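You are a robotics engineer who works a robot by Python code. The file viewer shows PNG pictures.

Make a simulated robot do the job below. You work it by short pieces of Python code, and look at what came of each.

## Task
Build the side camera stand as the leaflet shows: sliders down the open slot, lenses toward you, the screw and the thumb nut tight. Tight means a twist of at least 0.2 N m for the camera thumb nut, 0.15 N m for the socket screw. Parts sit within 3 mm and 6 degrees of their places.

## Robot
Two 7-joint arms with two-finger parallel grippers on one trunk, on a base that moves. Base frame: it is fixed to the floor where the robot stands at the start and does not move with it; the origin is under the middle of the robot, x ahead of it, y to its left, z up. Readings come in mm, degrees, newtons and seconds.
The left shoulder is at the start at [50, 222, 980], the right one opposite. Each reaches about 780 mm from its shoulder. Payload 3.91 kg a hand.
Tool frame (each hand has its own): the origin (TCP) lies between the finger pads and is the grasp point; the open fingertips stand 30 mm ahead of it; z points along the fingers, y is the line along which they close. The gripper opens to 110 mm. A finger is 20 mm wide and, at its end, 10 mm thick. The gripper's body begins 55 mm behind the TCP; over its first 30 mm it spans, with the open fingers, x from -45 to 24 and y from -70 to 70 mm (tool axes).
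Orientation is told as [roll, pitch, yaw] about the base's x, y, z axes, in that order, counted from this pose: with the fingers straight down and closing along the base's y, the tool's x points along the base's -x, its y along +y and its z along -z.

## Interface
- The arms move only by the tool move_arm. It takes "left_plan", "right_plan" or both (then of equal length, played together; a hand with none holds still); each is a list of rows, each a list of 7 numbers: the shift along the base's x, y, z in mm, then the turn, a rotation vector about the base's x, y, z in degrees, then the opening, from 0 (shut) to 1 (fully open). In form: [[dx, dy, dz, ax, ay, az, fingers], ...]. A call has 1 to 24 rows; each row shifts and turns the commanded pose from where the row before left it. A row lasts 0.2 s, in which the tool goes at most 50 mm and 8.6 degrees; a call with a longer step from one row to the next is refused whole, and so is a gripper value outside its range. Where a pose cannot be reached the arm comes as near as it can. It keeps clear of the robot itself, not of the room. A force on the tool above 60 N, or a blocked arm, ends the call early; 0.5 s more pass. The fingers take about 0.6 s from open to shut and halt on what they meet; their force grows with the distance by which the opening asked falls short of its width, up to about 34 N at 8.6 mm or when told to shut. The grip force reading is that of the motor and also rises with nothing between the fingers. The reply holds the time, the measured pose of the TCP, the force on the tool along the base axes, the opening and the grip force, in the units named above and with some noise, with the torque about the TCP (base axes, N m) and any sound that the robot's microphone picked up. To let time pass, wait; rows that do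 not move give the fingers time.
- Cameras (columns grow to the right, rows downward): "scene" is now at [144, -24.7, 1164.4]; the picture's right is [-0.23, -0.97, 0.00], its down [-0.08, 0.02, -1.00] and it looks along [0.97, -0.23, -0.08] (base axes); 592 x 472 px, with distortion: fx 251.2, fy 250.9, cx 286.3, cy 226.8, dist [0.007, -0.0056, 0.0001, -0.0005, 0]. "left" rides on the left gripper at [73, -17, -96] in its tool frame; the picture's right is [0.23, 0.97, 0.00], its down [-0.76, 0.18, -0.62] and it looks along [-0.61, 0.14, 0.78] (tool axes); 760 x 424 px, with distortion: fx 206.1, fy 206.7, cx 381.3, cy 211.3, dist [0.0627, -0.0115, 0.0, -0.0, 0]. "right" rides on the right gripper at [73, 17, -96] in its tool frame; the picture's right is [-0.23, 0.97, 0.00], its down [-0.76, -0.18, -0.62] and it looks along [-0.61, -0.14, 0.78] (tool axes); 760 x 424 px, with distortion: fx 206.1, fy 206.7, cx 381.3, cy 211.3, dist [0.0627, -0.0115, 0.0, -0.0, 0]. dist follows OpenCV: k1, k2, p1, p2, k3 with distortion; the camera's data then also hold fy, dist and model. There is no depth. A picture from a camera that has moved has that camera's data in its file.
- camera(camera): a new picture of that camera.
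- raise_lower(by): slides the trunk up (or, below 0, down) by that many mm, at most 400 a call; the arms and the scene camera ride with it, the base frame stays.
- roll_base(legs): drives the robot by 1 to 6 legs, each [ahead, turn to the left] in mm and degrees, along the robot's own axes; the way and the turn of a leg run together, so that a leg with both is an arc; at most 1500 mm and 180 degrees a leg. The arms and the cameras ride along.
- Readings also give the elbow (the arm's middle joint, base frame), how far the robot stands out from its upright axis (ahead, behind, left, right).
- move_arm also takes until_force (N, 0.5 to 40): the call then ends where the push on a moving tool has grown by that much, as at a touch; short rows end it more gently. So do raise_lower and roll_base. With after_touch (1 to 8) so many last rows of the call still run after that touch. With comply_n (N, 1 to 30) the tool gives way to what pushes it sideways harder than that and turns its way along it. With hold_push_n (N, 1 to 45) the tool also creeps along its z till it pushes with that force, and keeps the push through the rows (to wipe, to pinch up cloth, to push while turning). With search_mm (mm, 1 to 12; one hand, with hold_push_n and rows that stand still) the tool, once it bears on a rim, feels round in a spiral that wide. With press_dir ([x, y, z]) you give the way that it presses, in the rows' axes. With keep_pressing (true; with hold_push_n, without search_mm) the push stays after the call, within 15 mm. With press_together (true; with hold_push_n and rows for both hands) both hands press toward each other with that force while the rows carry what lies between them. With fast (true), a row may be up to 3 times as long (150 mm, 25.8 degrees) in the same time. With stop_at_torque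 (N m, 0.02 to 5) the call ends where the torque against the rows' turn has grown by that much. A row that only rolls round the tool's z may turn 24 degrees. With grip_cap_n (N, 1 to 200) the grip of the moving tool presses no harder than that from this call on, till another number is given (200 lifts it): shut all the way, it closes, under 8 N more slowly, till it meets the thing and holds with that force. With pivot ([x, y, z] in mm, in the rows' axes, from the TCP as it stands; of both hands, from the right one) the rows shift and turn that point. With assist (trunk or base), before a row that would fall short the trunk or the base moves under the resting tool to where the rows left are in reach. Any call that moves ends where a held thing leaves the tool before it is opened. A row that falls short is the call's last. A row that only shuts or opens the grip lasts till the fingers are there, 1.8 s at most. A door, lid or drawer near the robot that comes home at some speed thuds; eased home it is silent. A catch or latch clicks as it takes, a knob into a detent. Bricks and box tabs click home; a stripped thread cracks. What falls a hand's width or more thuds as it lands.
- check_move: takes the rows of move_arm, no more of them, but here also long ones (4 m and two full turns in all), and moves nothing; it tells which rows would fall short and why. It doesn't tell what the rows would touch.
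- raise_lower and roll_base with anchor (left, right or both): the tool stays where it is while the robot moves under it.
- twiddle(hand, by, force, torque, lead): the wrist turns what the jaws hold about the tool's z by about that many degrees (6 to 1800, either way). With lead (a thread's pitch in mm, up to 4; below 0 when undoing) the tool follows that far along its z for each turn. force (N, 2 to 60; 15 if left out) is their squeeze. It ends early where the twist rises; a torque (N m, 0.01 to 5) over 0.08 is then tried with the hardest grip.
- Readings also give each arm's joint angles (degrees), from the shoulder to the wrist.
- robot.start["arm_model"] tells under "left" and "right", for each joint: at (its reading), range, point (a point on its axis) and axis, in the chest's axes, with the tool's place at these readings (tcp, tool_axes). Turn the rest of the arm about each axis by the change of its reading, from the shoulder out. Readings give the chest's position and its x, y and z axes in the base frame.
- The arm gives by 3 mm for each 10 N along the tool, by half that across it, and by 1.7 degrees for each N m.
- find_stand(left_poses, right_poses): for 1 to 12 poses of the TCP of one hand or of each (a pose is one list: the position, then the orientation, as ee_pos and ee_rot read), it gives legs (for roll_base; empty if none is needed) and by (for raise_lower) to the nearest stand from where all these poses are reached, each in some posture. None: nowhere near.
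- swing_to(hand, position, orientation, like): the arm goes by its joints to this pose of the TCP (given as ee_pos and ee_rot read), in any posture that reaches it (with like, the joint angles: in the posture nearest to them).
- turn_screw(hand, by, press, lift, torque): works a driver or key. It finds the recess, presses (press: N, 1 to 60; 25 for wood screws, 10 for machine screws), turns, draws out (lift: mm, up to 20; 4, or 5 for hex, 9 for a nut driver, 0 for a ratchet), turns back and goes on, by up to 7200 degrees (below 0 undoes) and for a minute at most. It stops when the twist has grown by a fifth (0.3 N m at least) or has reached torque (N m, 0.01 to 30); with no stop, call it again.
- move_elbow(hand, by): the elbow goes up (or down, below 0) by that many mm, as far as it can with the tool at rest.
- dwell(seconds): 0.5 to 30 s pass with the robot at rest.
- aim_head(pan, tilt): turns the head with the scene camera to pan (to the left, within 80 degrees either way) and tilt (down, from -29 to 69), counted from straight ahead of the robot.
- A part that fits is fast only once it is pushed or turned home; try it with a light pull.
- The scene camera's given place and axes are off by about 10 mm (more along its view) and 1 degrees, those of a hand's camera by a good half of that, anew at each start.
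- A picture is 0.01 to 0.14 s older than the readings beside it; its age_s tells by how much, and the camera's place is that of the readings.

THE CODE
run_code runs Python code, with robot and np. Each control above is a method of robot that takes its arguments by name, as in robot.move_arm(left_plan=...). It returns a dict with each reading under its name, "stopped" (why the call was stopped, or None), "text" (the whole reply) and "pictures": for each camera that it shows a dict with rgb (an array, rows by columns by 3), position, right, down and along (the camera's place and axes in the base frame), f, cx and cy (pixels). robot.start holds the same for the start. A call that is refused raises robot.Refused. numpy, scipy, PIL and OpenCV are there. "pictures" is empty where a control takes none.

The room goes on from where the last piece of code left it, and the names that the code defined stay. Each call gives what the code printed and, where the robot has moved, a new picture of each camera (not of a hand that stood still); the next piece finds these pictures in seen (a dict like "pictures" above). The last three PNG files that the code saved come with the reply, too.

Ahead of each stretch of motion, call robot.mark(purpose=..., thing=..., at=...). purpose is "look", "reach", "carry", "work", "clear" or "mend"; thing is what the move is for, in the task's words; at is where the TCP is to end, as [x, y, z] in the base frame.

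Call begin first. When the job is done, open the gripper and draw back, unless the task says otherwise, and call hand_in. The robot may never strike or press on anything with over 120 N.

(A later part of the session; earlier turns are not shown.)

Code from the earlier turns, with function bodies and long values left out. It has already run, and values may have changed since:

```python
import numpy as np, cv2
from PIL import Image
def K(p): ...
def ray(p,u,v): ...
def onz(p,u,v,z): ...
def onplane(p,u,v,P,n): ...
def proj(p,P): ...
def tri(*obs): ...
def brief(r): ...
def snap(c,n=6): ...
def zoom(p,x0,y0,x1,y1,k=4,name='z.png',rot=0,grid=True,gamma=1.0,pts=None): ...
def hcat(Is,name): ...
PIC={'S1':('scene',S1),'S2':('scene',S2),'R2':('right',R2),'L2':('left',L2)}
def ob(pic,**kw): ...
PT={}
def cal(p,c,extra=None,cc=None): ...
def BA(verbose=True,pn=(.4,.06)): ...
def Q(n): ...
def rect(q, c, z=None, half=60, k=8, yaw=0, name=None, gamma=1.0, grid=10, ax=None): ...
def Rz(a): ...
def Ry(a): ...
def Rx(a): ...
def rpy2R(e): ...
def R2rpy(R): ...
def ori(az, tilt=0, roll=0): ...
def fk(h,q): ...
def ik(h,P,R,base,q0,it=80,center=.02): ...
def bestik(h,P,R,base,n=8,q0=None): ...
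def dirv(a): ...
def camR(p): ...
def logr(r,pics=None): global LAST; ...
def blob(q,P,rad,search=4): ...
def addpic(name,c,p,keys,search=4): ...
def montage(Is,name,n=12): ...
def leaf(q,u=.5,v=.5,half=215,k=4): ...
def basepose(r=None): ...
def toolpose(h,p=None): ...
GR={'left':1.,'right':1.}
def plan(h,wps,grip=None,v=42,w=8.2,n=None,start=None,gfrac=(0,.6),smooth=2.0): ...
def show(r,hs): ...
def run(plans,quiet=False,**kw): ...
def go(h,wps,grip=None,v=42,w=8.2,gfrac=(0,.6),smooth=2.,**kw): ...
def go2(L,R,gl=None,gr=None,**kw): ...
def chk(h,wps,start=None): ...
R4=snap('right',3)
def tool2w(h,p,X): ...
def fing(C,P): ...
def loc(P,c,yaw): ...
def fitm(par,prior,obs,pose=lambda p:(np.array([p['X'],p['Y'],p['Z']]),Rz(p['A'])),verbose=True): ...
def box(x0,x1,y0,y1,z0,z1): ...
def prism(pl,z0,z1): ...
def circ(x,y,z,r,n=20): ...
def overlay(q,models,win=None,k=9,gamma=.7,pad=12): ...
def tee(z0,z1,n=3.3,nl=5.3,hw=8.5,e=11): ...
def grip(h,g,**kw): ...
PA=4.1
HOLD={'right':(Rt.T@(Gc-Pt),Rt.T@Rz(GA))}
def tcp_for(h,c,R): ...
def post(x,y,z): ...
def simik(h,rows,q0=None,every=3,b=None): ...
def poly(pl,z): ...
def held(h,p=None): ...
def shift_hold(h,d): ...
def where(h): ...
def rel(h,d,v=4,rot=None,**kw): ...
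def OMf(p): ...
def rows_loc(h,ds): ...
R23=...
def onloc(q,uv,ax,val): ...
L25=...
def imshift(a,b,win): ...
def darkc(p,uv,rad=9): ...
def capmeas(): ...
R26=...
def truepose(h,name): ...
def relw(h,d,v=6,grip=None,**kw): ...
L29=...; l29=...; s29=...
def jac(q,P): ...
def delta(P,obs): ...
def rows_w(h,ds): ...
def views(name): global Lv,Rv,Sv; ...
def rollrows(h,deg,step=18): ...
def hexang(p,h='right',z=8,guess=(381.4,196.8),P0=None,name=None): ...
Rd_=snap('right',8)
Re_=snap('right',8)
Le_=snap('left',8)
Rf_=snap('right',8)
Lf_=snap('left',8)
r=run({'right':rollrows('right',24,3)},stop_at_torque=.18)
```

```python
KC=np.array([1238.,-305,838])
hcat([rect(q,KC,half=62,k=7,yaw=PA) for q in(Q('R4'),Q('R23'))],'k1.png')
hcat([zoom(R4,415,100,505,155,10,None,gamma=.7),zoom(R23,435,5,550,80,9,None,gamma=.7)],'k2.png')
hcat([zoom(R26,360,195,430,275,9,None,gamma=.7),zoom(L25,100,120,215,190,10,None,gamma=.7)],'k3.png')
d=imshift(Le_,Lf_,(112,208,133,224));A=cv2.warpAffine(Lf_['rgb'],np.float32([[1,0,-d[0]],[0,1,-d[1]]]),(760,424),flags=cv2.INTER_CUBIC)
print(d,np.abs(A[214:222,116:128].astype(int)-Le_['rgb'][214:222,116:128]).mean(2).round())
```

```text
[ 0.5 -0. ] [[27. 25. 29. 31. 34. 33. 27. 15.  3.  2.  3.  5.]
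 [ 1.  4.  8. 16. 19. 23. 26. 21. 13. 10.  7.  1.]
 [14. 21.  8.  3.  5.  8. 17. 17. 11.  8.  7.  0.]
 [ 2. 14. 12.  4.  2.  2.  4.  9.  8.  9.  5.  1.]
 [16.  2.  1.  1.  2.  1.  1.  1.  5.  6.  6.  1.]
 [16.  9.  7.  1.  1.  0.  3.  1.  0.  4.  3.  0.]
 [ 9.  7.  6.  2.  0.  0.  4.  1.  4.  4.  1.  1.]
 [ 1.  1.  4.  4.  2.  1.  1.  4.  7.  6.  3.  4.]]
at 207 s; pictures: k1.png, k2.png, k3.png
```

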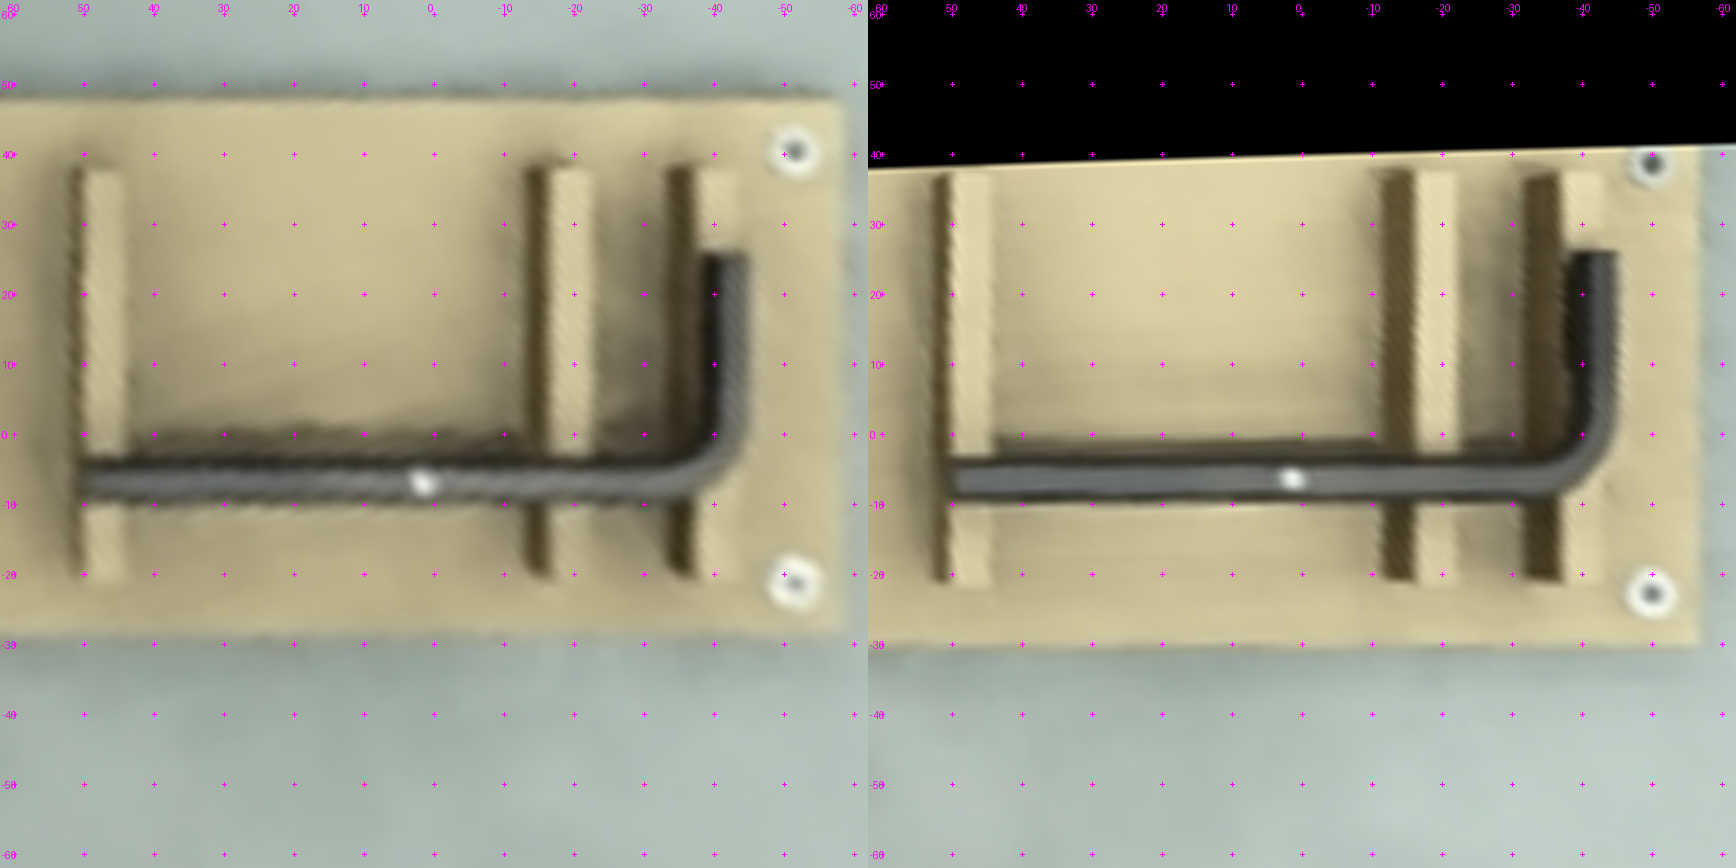

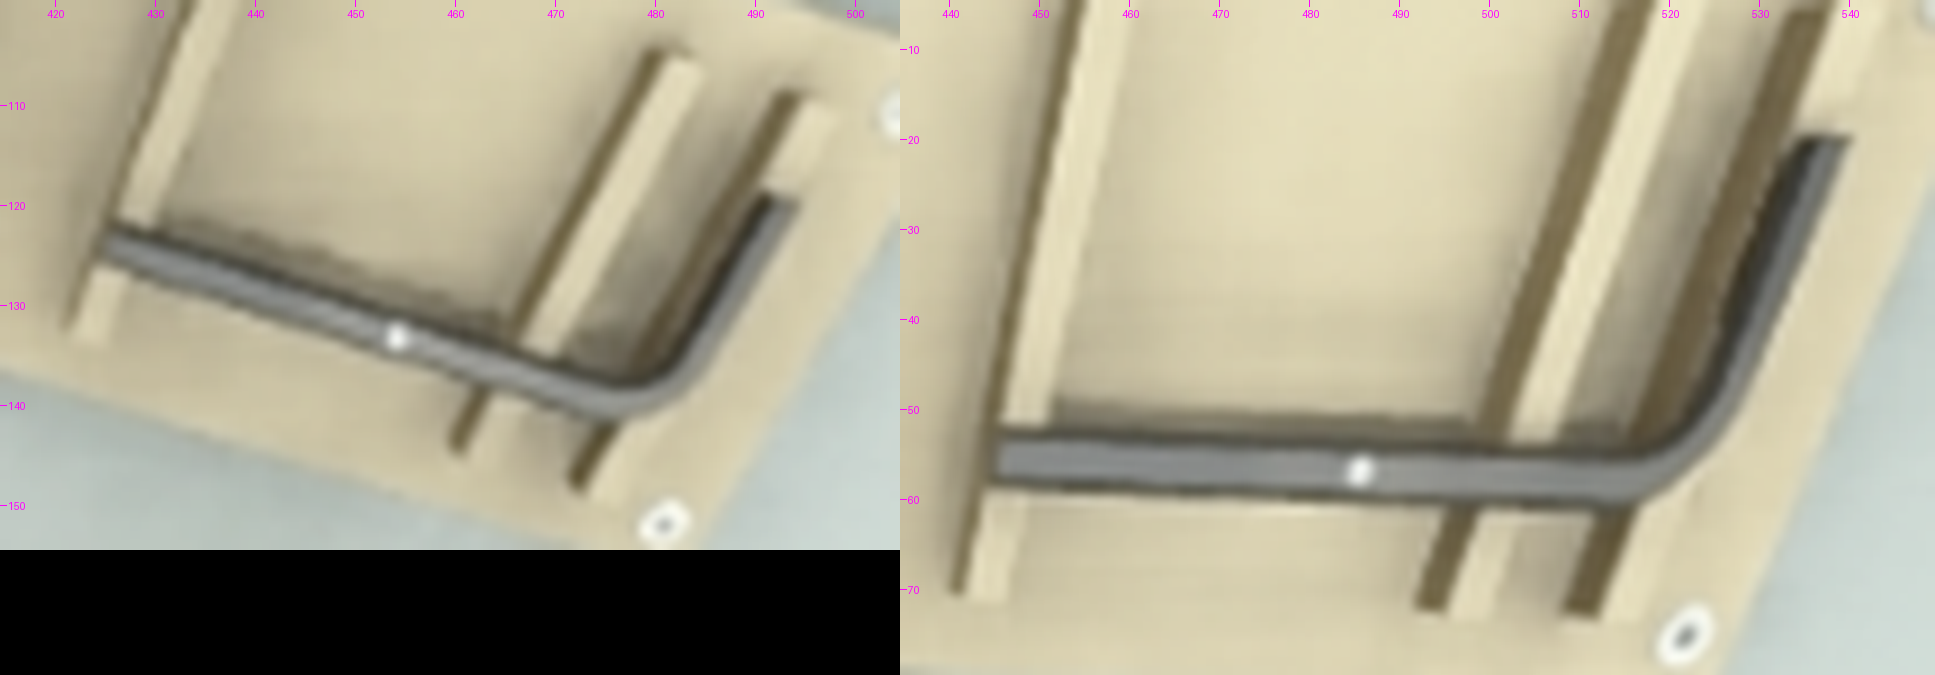

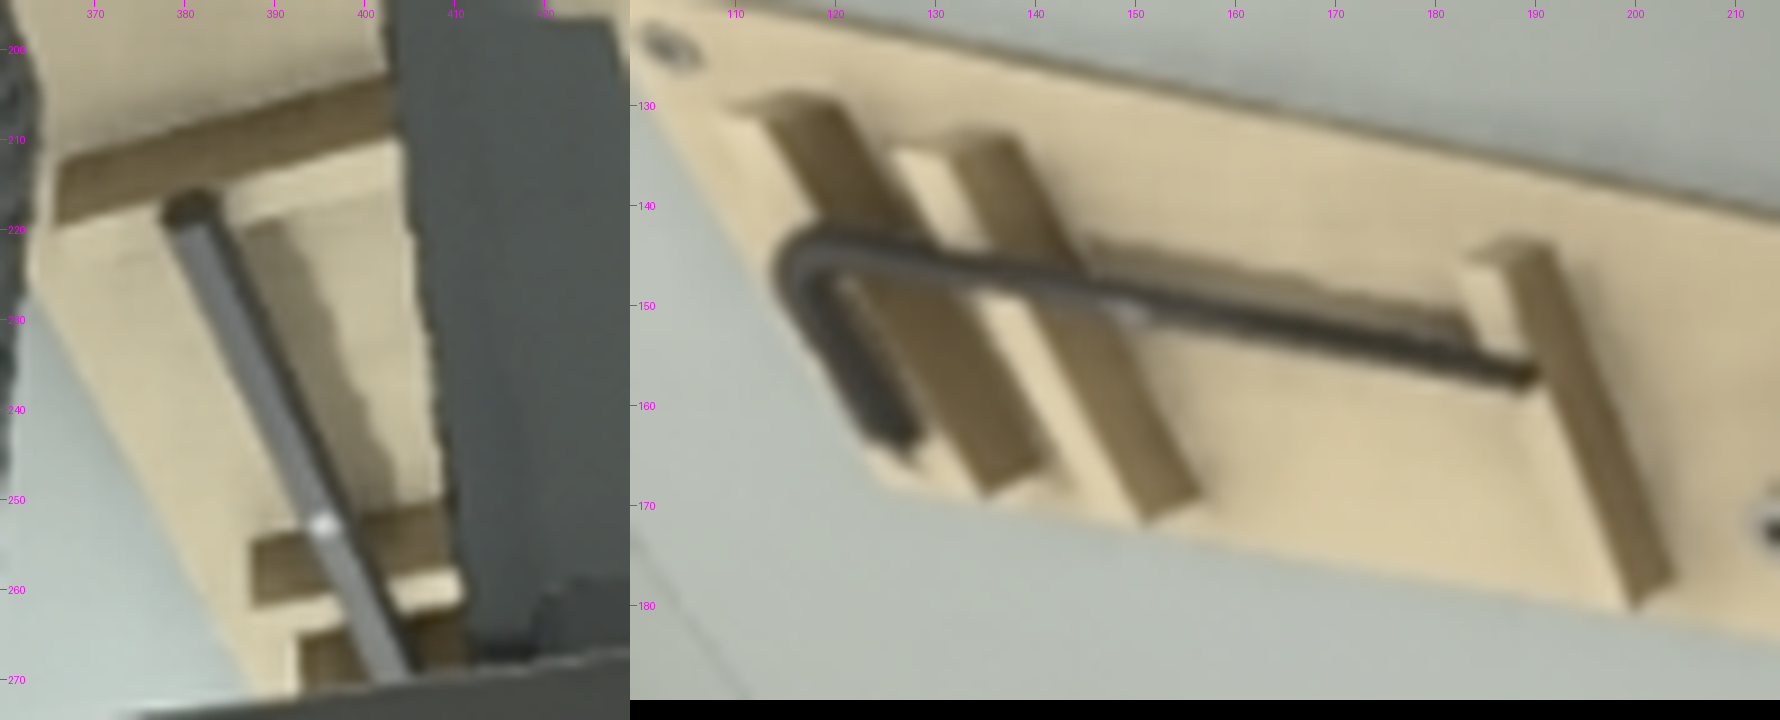

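```python
DOT,e=tri((Q('R4'),454.2,133.1),(Q('R23'),485.6,56.8),(Q('R26'),395.3,252.7));print(DOT,e,loc(DOT,KC,PA))
print(loc(tri((Q('R23'),538,19.6),(Q('R4'),493.1,119.5),(cal(L25,'left'),124.6,164.6))[0],KC,PA))
for q,uvs in((Q('R23'),[(538.1,19.6),(529,42),(445,55.4),(510,58)]),(Q('R4'),[(493.1,119.5),(485.5,132),(424.5,123.9),(470,138)])):
    print([np.round(loc(onz(q,*uv,840),KC,PA),1).tolist() for uv in uvs])
print('rail',loc(onplane(Q('R26'),385,214.3,KC+Rz(PA)@[0,49.6,0],Rz(PA)[:,1]),KC,PA),loc(onplane(Q('R26'),385,207,KC+Rz(PA)@[0,49.6,0],Rz(PA)[:,1]),KC,PA))
K0=KC+Rz(PA)@[-6.5,-40.9,-1];KR=Rz(PA+.1)   # key frame: origin at bend, x short arm, y long arm
Rk=ori(PA+.1,30,90);Pk=K0+KR@[0,37,0]-26*Rk[:,2]
HOLD['right']=(Rk.T@(K0-Pk),Rk.T@KR)
def keypose(a,dz,dxy=(0,0)):return tcp_for('right',PT['hole']+[dxy[0],dxy[1],15.7+32.5+dz],Rz(a+180)@Ry(90))
P,R=toolpose('right')
W1=[(P+[0,0,35],R,20),([1140,-150,1060],ori(PA,12,135)),(Pk-70*Rk[:,2],Rk),(Pk-16*Rk[:,2],Rk,18)]
Pa,Ra=keypose(88,5)
W2=[(Pk+[0,0,50],Rk,25),([1190,-220,1010],ori(35,35,170)),(Pa+[10,-40,35],ori(80,55,255)),(Pa+[0,0,20],Ra),(Pa,Ra,10)]
print(Pa,R2rpy(Ra));chk('right',W1+[(Pk,Rk)]+W2+[keypose(50,-4),keypose(20,-4)])
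simik('right',plan('right',W1+[(Pk,Rk)]+W2+[keypose(50,-4),keypose(20,-4)]),every=4)
```

```text
[1231.5 -302.5  842.1] [0.1, 0.0, 0.1] [-6.3  3.   4.1]
[ 25.9 -40.5   4. ]
[[26.0, -41.5, 2.0], [7.9, -41.4, 2.0], [-6.6, 50.5, 2.0], [-6.6, -26.8, 2.0]]
[[25.7, -41.6, 2.0], [7.7, -40.9, 2.0], [-7.0, 50.9, 2.0], [-6.4, -23.8, 2.0]]
rail [-2.  49.6 -3. ] [ -1.9  49.6 -14. ]
[1109.   -15.8 1082.2] [60.  0. -2.]
every row is in reach
0 [1071.6    8.4 1061.1] [111  17 -94  83 -71  94  79] 0.0 0.0 elbow [ 979.1 -264.6 1220.9] wrist [1070.6    7.7 1251.1]
4 [1103.5  -65.4 1076.5] [ 119   29 -103   89  -69   88   88] 0.0 0.0 elbow [ 955.2 -327.7 1246.6] wrist [1084.7  -70.2 1265.5]
8 [1150.7 -189.7 1025.9] [ 114   50 -106   99  -87   80  109] 0.0 0.0 elbow [ 920.7 -425.7 1198.2] wrist [1097.8 -197.9 1208.2]
12 [1180.4 -297.4  932.2] [  96   69 -101  103 -108   62  130] 0.0 0.0 elbow [ 868.  -487.9 1127.9] wrist [1090.5 -306.  1099.3]
16 [1215.2 -310.6  873.6] [  82   64  -94   92 -114   55  132] 0.0 0.0 elbow [ 885.  -474.4 1096. ] wrist [1120.5 -317.5 1038.2]
20 [1214.2 -296.   925.5] [  84   66  -88   96 -112   60  114] 0.0 0.0 elbow [ 879.8 -479.1 1104.5] wrist [1113.4 -310.3 1085.9]
24 [1205.5 -268.5  956. ] [  86   67  -86  101 -109   59   83] 0.0 0.0 elbow [ 875.5 -482.6 1110.6] wrist [1100.2 -301.2 1110.8]
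28 [1196.7 -241.1  986.5] [  89   66  -84  102 -101   60   48] 0.0 0.0 elbow [ 878.8 -480.2 1117.4] wrist [1097.2 -292.6 1139.9]
32 [1185.6 -209.9 1016.6] [ 91  65 -82 103 -95  62  17] 0.0 0.0 elbow [ 885.4 -475.1 1123.4] wrist [1092.6 -278.8 1167.2]
36 [1166.6 -165.9 1045.3] [ 89  65 -78 108 -92  54 -12] 0.0 0.0 elbow [ 881.4 -478.3 1121.1] wrist [1070.2 -266.5 1174.5]
40 [1147.6 -122.  1073.9] [ 88  63 -74 108 -82  50 -46] 0.0 0.0 elbow [ 891.5 -470.2 1118.6] wrist [1068.6 -252.7 1187. ]
44 [1128.6  -78.1 1102.6] [ 87  56 -69 104 -71  55 -82] 0.0 0.0 elbow [ 917.2 -445.9 1117. ] wrist [1082.3 -227.9 1209.9]
48 [1111.5  -26.  1105.5] [  83   47  -64   99  -66   58 -115] 0.0 0.0 elbow [ 945.8 -409.2 1099.5] wrist [1099.8 -188.3 1203.7]
52 [1102.4  -20.8 1079.5] [  79   50  -66  109  -79   48 -104] 0.0 0.0 elbow [ 934.  -424.  1089.7] wrist [1065.  -181.1 1174.5]
56 [1082.4  -33.2 1073.2] [  85   52  -73  130 -128   59  -39] 0.0 0.0 elbow [ 932.2 -428.2 1105.7] wrist [ 964.7 -148.2 1168.2]
60 [1064.3  -34.5 1073.2] [  97   39  -85  135 -139   87   -5] 0.0 0.0 elbow [ 965.6 -373.4 1149.7] wrist [ 909.6  -90.7 1168.2]
at 207 s; pictures: scene
```

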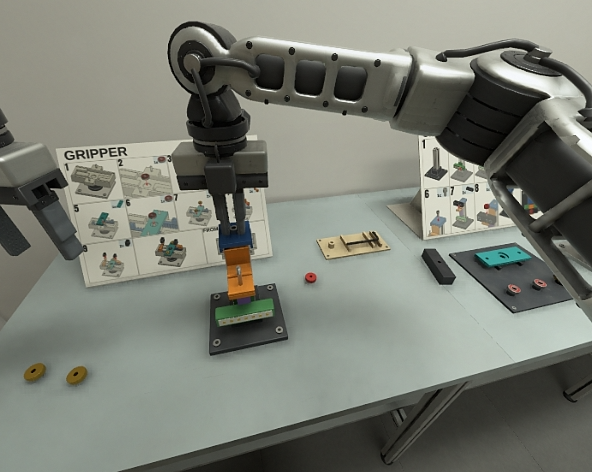

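```python
K0=KC+Rz(PA)@[-6.5,-40.8,0];Pk=K0+KR@[0,37.5,0]-25.5*Rk[:,2]
W1=[(P+[0,0,35],R,20),([1140,-150,1060],ori(PA,12,135)),(Pk-70*Rk[:,2],Rk),(Pk-16*Rk[:,2],Rk,18)]
robot.mark(purpose="clear",thing="socket screw",at=(P+[0,0,35]).tolist())
r=grip('right',.18,quiet=True);Rg_=snap('right',8)
robot.mark(purpose="reach",thing="hex key",at=Pk.tolist())
r=go('right',W1,.125,gfrac=(.5,.55))
R30=snap('right');L30=snap('left',10);S30=snap('scene')
def hexrod(a,b,u,v):
    a,b,u,v=map(np.array,(a,b,u,v));o=[3.464*(np.cos(t)*u+np.sin(t)*v) for t in np.radians(np.arange(0,420,60))]
    return [(a+x,b+x) for x in o[:6]]+[(b+x,b+y) for x,y in zip(o,o[1:])]
KM=hexrod((9,0,0),(32.5,0,0),(0,1,0),(0,0,1))+hexrod((0,9,0),(0,91,0),(1,0,0),(0,0,1))
hcat([overlay(cal(R30,'right'),[(KM,K0,KR)],(315,105,425,240),8),overlay(cal(R30,'right'),[],(315,105,425,240),8)],'k4.png')
print(hexang(Rg_),R2rpy(toolpose('right',Rg_)[1]))
hcat([zoom(Rg_,366,178,398,210,16,None,gamma=.6),rect(cal(Rg_,'right'),PT['cap']+[0,0,8],half=9,k=30,grid=0,gamma=.6),rect(dict(l29,rgb=L30['rgb']),PT['cap']+[0,0,8],half=9,k=30,grid=0,gamma=.6)],'k5.png')
```

```text
right P [1213.4 -308.2  872.7] rpy [-30.24, -0.43, 94.01] F [0.4, -0.7, 0.3] M [0.02, -0.02, 0.0] gap 13.3 grip 0.2 q [90, 64, -105, 93, -112, 51, 135]
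    None ["right joints allow a turn about the tool's z of: [40.0, -310.0]"]
(54, array([8.1, 9.2])) [  0.2   0.4 176.3]
at 212 s; pictures: scene, right, k4.png, k5.png
```

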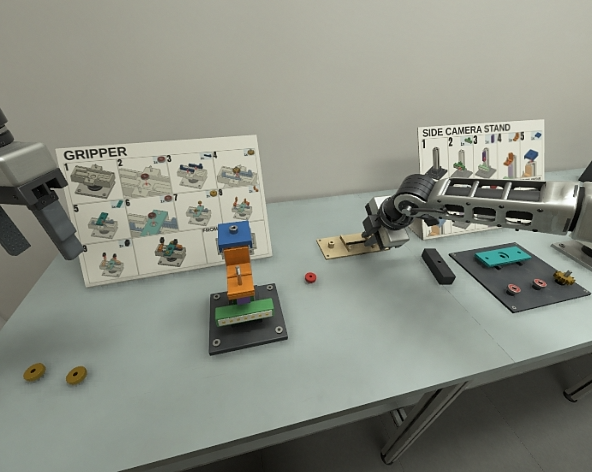

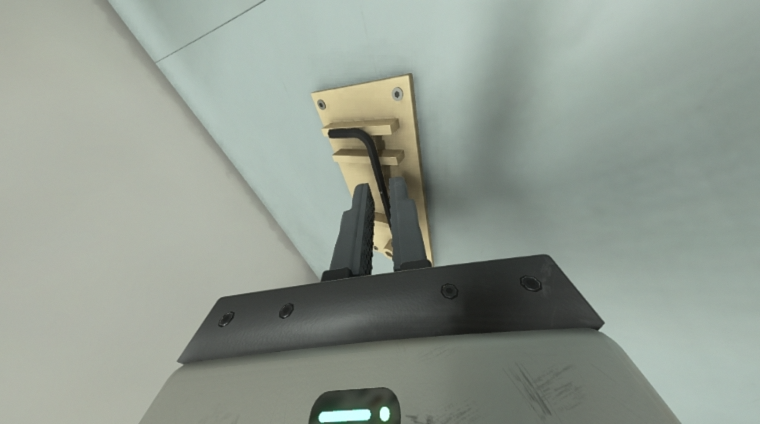

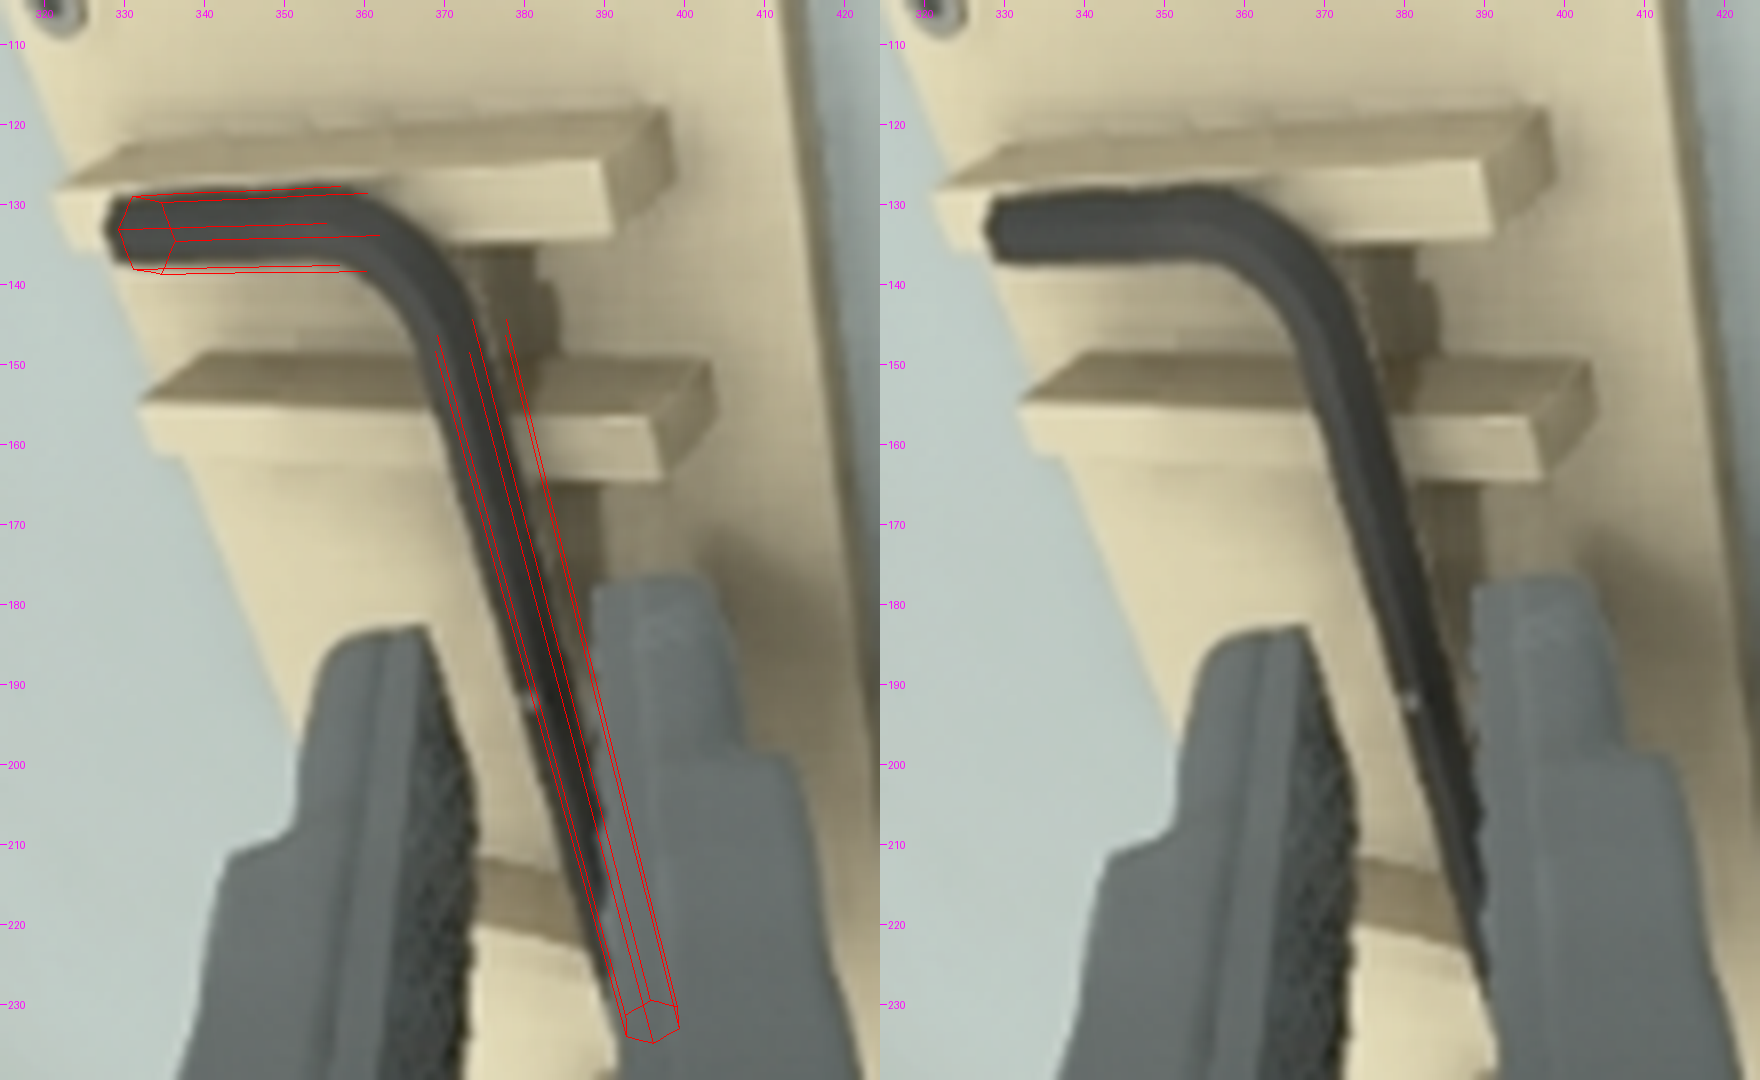

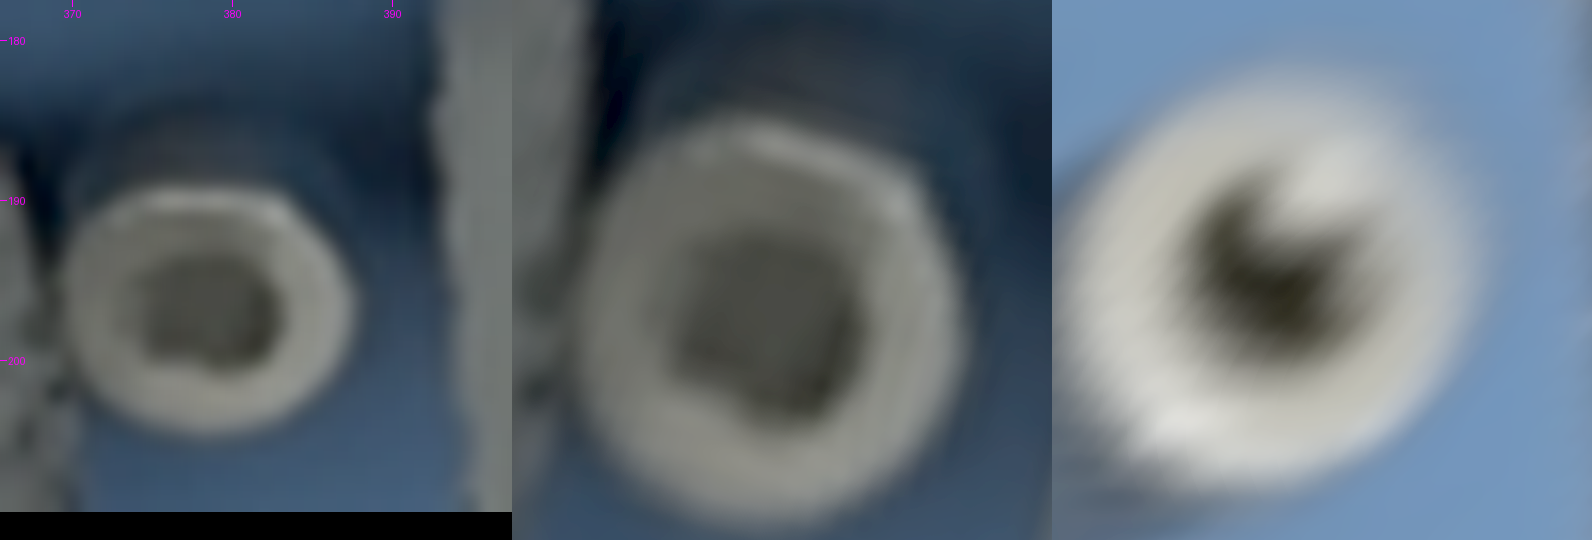

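```python
PIC['R30']=('right',R30)
ob('R30',tFR=tuple(darkc(R30,(397,94),4)),tBR=tuple(darkc(R30,(321.3,104.3),4)),dot=(381,192.2,.5))
ob('R4',dot=(454.2,133.1));ob('R23',dot=(485.6,56.8),tFR=(521.8,75.2));ob('R26',dot=(395.3,252.7));PT['dot']=DOT
BA(False,pn=(.6,.12));P,R=truepose('right','R30');print(P,R2rpy(R),PT['dot'],PT['tFR'],PT['tBR'])
d=Pk-P;print(d,R.T@d)
overlay(Q('R30'),[(KM,K0,KR)],(315,105,425,240),7).save('k6.png')
```

```text
[1212.8 -308.2  872.6] [-30.2  -0.4  94. ] [1231.6 -302.6  842. ] [1218.7 -363.7  825.2] [1282.3 -359.1  825.1]
[  6.2  -1.5 -12.5] [ 2.1  1.  13.8]
at 212 s; pictures: k6.png
```

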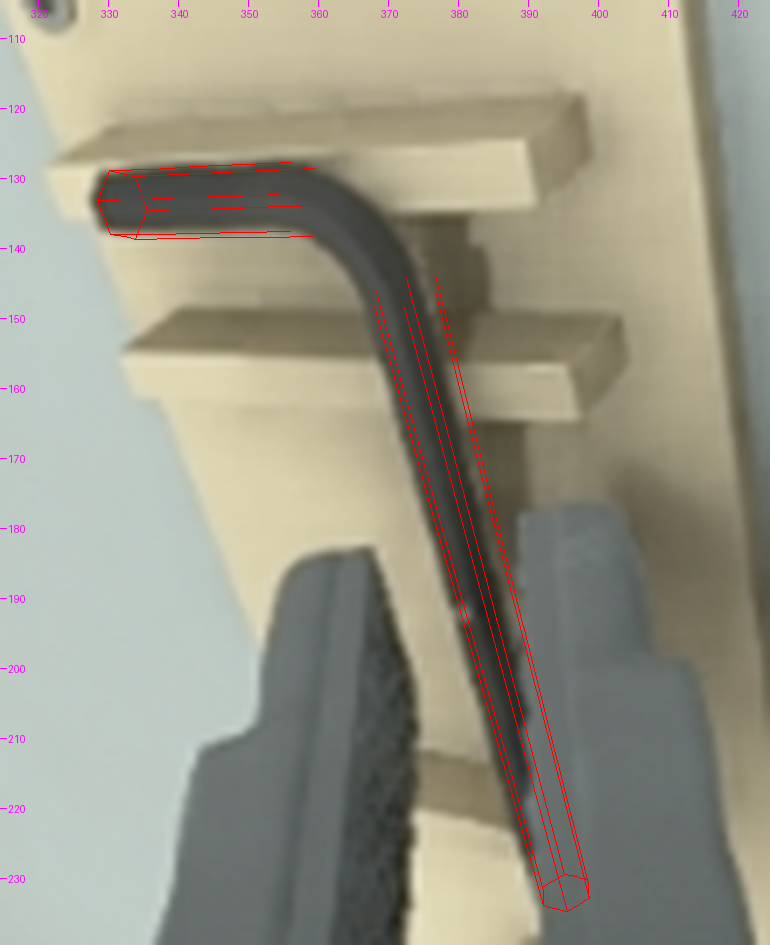

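```python
K0=K0+[.5,0,1.];Pk=K0+KR@[0,38,0]-24.8*Rk[:,2];d=Pk-P;print(R.T@d)
r=relw('right',d,v=3,until_force=4)
if not r['stopped']:
    r=grip('right',0)
R31=snap('right');Pt,Rt=toolpose('right',R31)
hcat([overlay(cal(R31,'right'),[(KM,K0,KR)],(310,115,420,250),7),overlay(cal(R31,'right'),[],(310,115,420,250),7)],'k7.png')
```

```text
[ 1.6  0.1 13.9]
right P [1218.8 -310.   862.7] rpy [-30.33, -0.41, 93.93] F [0.7, -0.1, 0.2] M [-0.01, 0.02, 0.03] gap 13.3 grip 0.1 q [88, 63, -105, 91, -112, 49, 134]
    None ["right joints allow a turn about the tool's z of: [40.0, -310.0]"]
right P [1218.9 -310.1  862.9] rpy [-30.34, -0.38, 93.94] F [-0.5, 0.5, 0.0] M [0.01, -0.02, -0.02] gap 5.3 grip 33.9 q [88, 63, -105, 91, -112, 49, 134]
    None ['left_mean force: [0.36, 0.07, -0.1]', 'right_mean force: [0.07, -0.02, 0.27]', "right joints allow a turn about the tool's z of: [40.0, -310.0]"]
at 214 s; pictures: scene, right, k7.png
```

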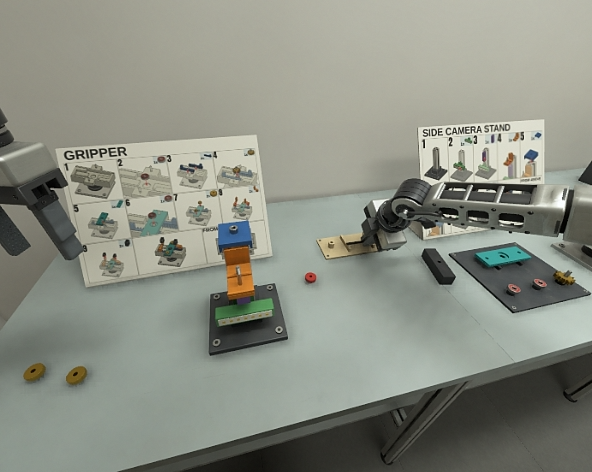

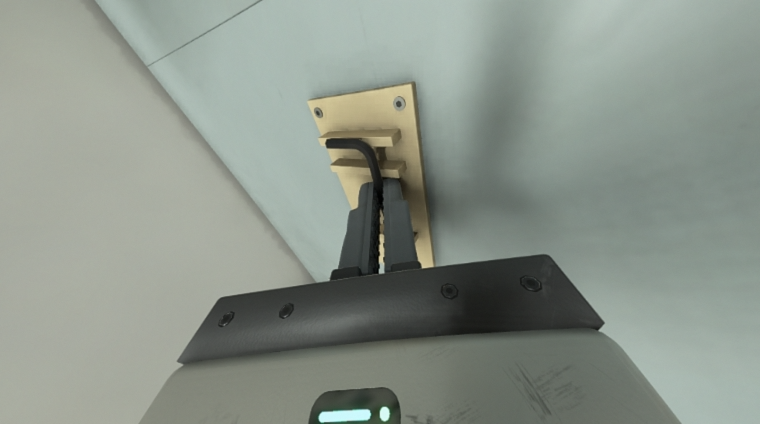

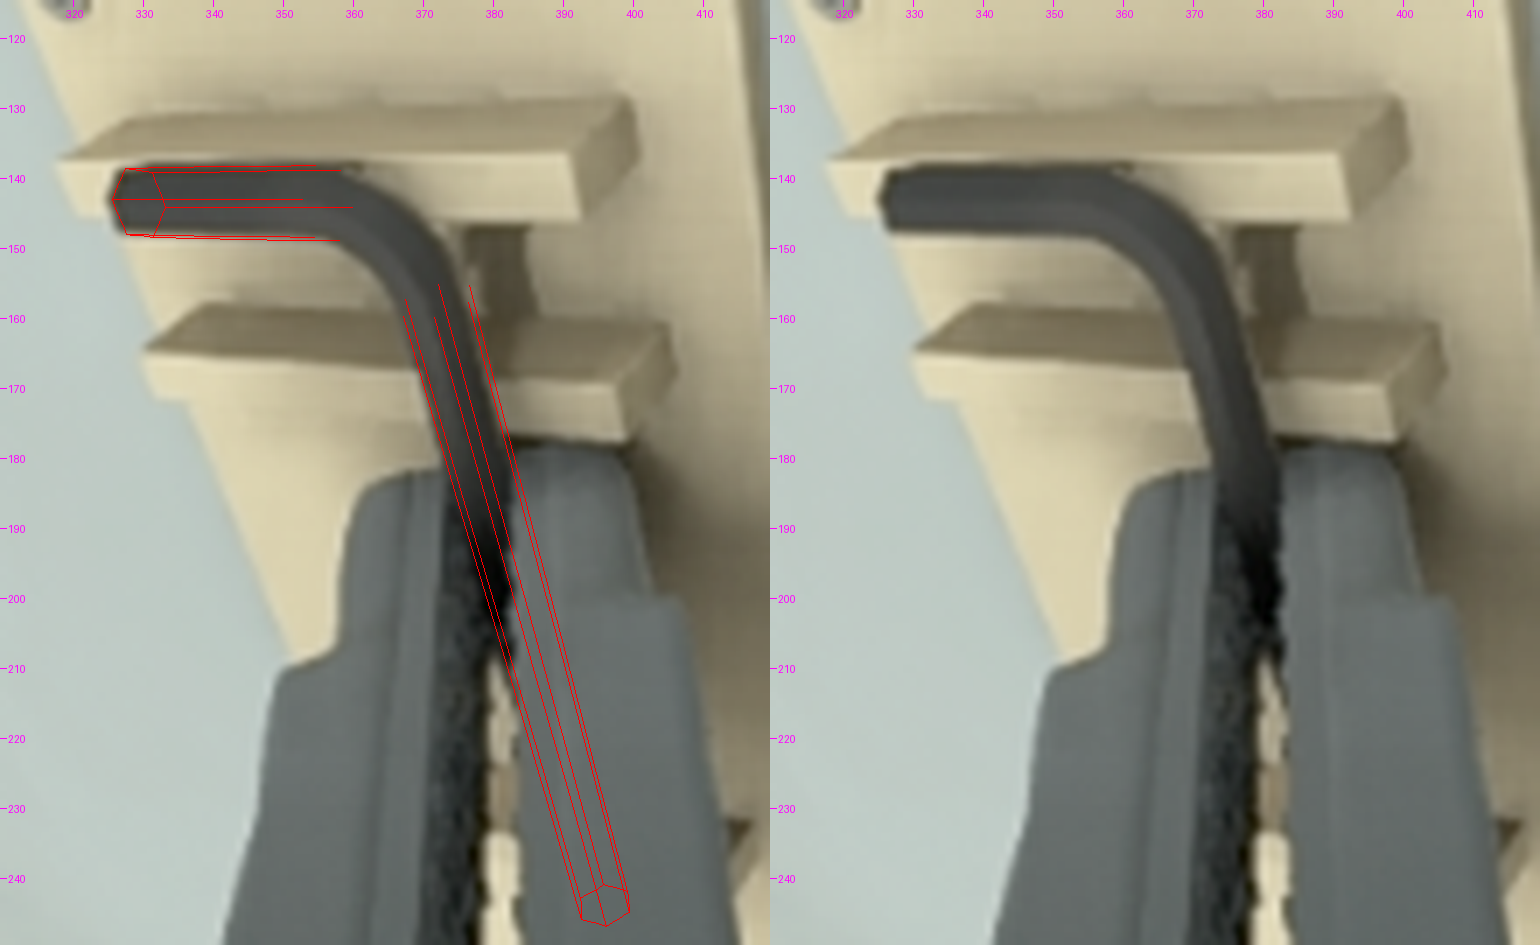

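```python
HOLD['right']=(Rt.T@(K0+[0,-.2,0]-Pt),Rt.T@KR);KP=(Pt.copy(),Rt.copy())
Pa,Ra=keypose(92,4.5)
W2=[(Pt+[0,0,50],Rt,25),([1190,-220,1010],ori(35,35,170)),(Pa+[10,-40,35],ori(82,55,255)),(Pa+[0,0,20],Ra),(Pa,Ra,10)]
t=robot.check_move(right_plan=plan('right',W2+[keypose(50,-4),keypose(20,-4)],n=24))['text'];print(t)
def keyviews(name):
    global Rv,Lv,Sv,qr,ql,qs
    Rv=snap('right');Lv=snap('left');Sv=snap('scene');c,Rh=held('right')
    qr=cal(Rv,'right');ql=dict(l29,rgb=Lv['rgb']);qs=dict(s29,rgb=Sv['rgb'])
    m=[(KM[:12],c,Rh),(circ(0,0,0,6.3)+circ(0,0,0,3.2),PT['hole']+[0,0,15.7],np.eye(3))]
    tip=c+Rh@[32.5,0,0];print('tip',np.round(tip-PT['hole']-[0,0,15.7],2).tolist(),'dir',np.round(Rh[:,0],3).tolist())
    for q in(qr,ql,qs):print(np.round(proj(q,[tip,PT['hole']+[0,0,15.7]]),1).tolist())
    ws=[(300,120,350,165),(92,200,145,240),(220,208,246,238)];ks=[13,13,19]
    A=[overlay(q,m,w,k) for q,w,k in zip((qr,ql,qs),ws,ks)];B=[overlay(q,[],w,k) for q,w,k in zip((qr,ql,qs),ws,ks)]
    O=Image.new('RGB',(sum(i.width for i in A),1180));x=0
    for a,b in zip(A,B):O.paste(a,(x,0));O.paste(b,(x,590));x+=a.width
    O.save(name)
if t.startswith('every'):
    robot.mark(purpose="carry",thing="hex key",at=keypose(92,-4)[0].tolist())
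    r=go('right',W2);keyviews('k8.png')
```

```text
every row is in reach
right P [1110.   -13.8 1081.9] rpy [59.65, 0.31, 1.59] F [-0.8, 0.8, -0.9] M [-0.04, -0.01, 0.0] gap 5.3 grip 33.9 q [87, 46, -75, 95, -55, 54, -132]
    None ["right joints allow a turn about the tool's z of: [360.0, -40.0]"]
tip [-1.04, 0.79, 4.44] dir [-0.001, -0.0, -1.0]
[[329.4, 143.3], [324.6, 145.2]]
[[114.8, 220.2], [120.3, 217.6]]
[[232.2, 225.8], [233.1, 227.7]]
at 222 s; pictures: scene, right, k8.png
```

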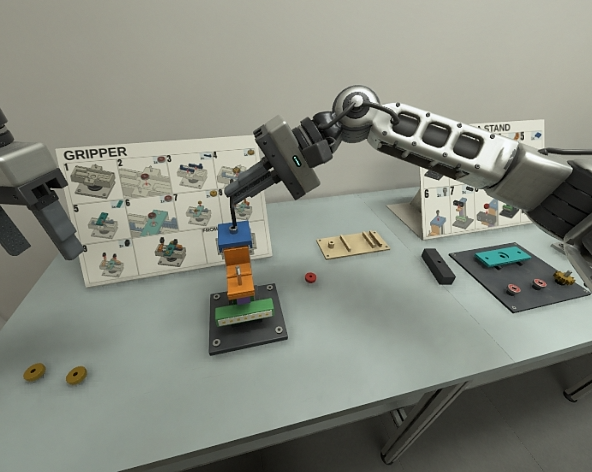

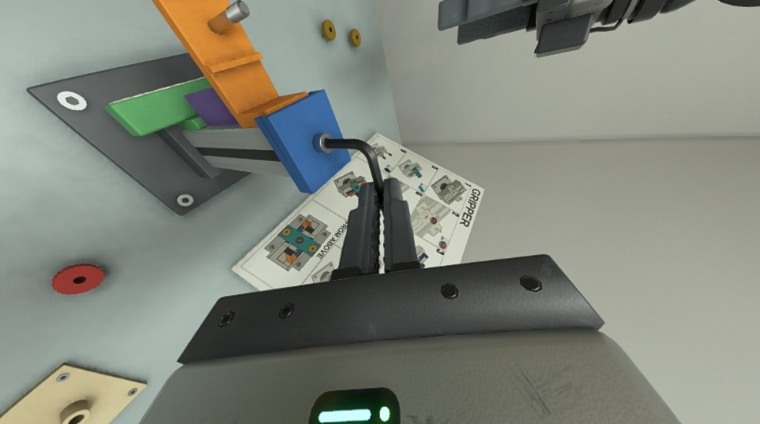

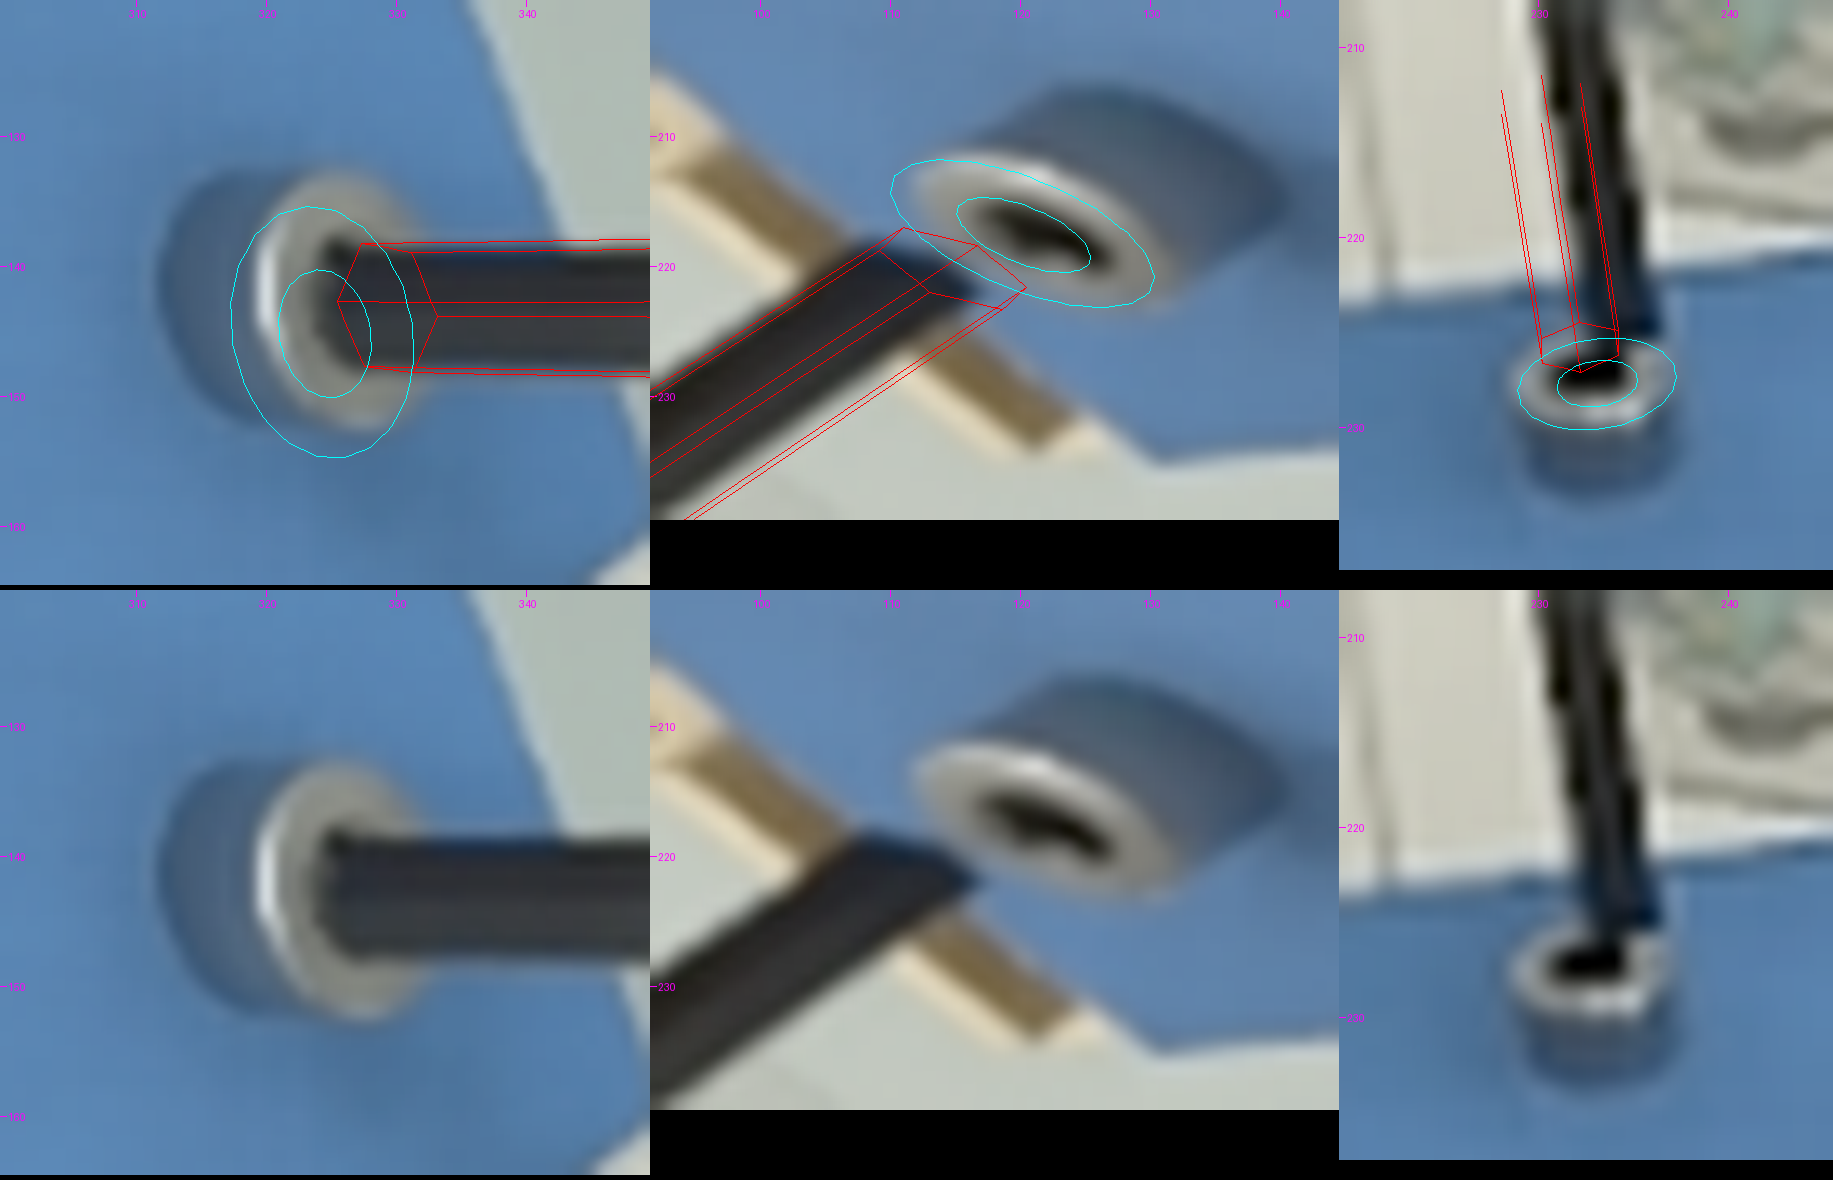

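```python
HT=PT['hole']+[0,0,15.7]
d=delta(HT+[0,0,3],[(qr,(329.2,143.3),(326.4,142.6)),(ql,(111.7,220.8),(122.1,217.3)),(qs,(234.4,224.7),(232.7,227.3))])
r=relw('right',[-d[0],-d[1],-(d[2]-2.0)],v=2);keyviews('k9.png')
```

```text
[-0.67, -2.62, 5.23] [-0.26, -0.04, -0.02, 0.22, -0.39, -0.08]
right P [1110.9  -11.1 1079.9] rpy [59.58, 0.41, 1.6] F [0.1, -0.3, -0.4] M [-0.02, 0.02, 0.0] gap 5.3 grip 34.3 q [87, 46, -75, 95, -55, 54, -132]
    None ["right joints allow a turn about the tool's z of: [360.0, -40.0]"]
tip [-0.14, 3.42, 2.43] dir [-0.003, -0.002, -1.0]
[[329.3, 143.3], [323.5, 145.5]]
[[121.6, 219.3], [120.3, 217.6]]
[[230.6, 226.6], [233.1, 227.7]]
at 223 s; pictures: scene, k9.png
```

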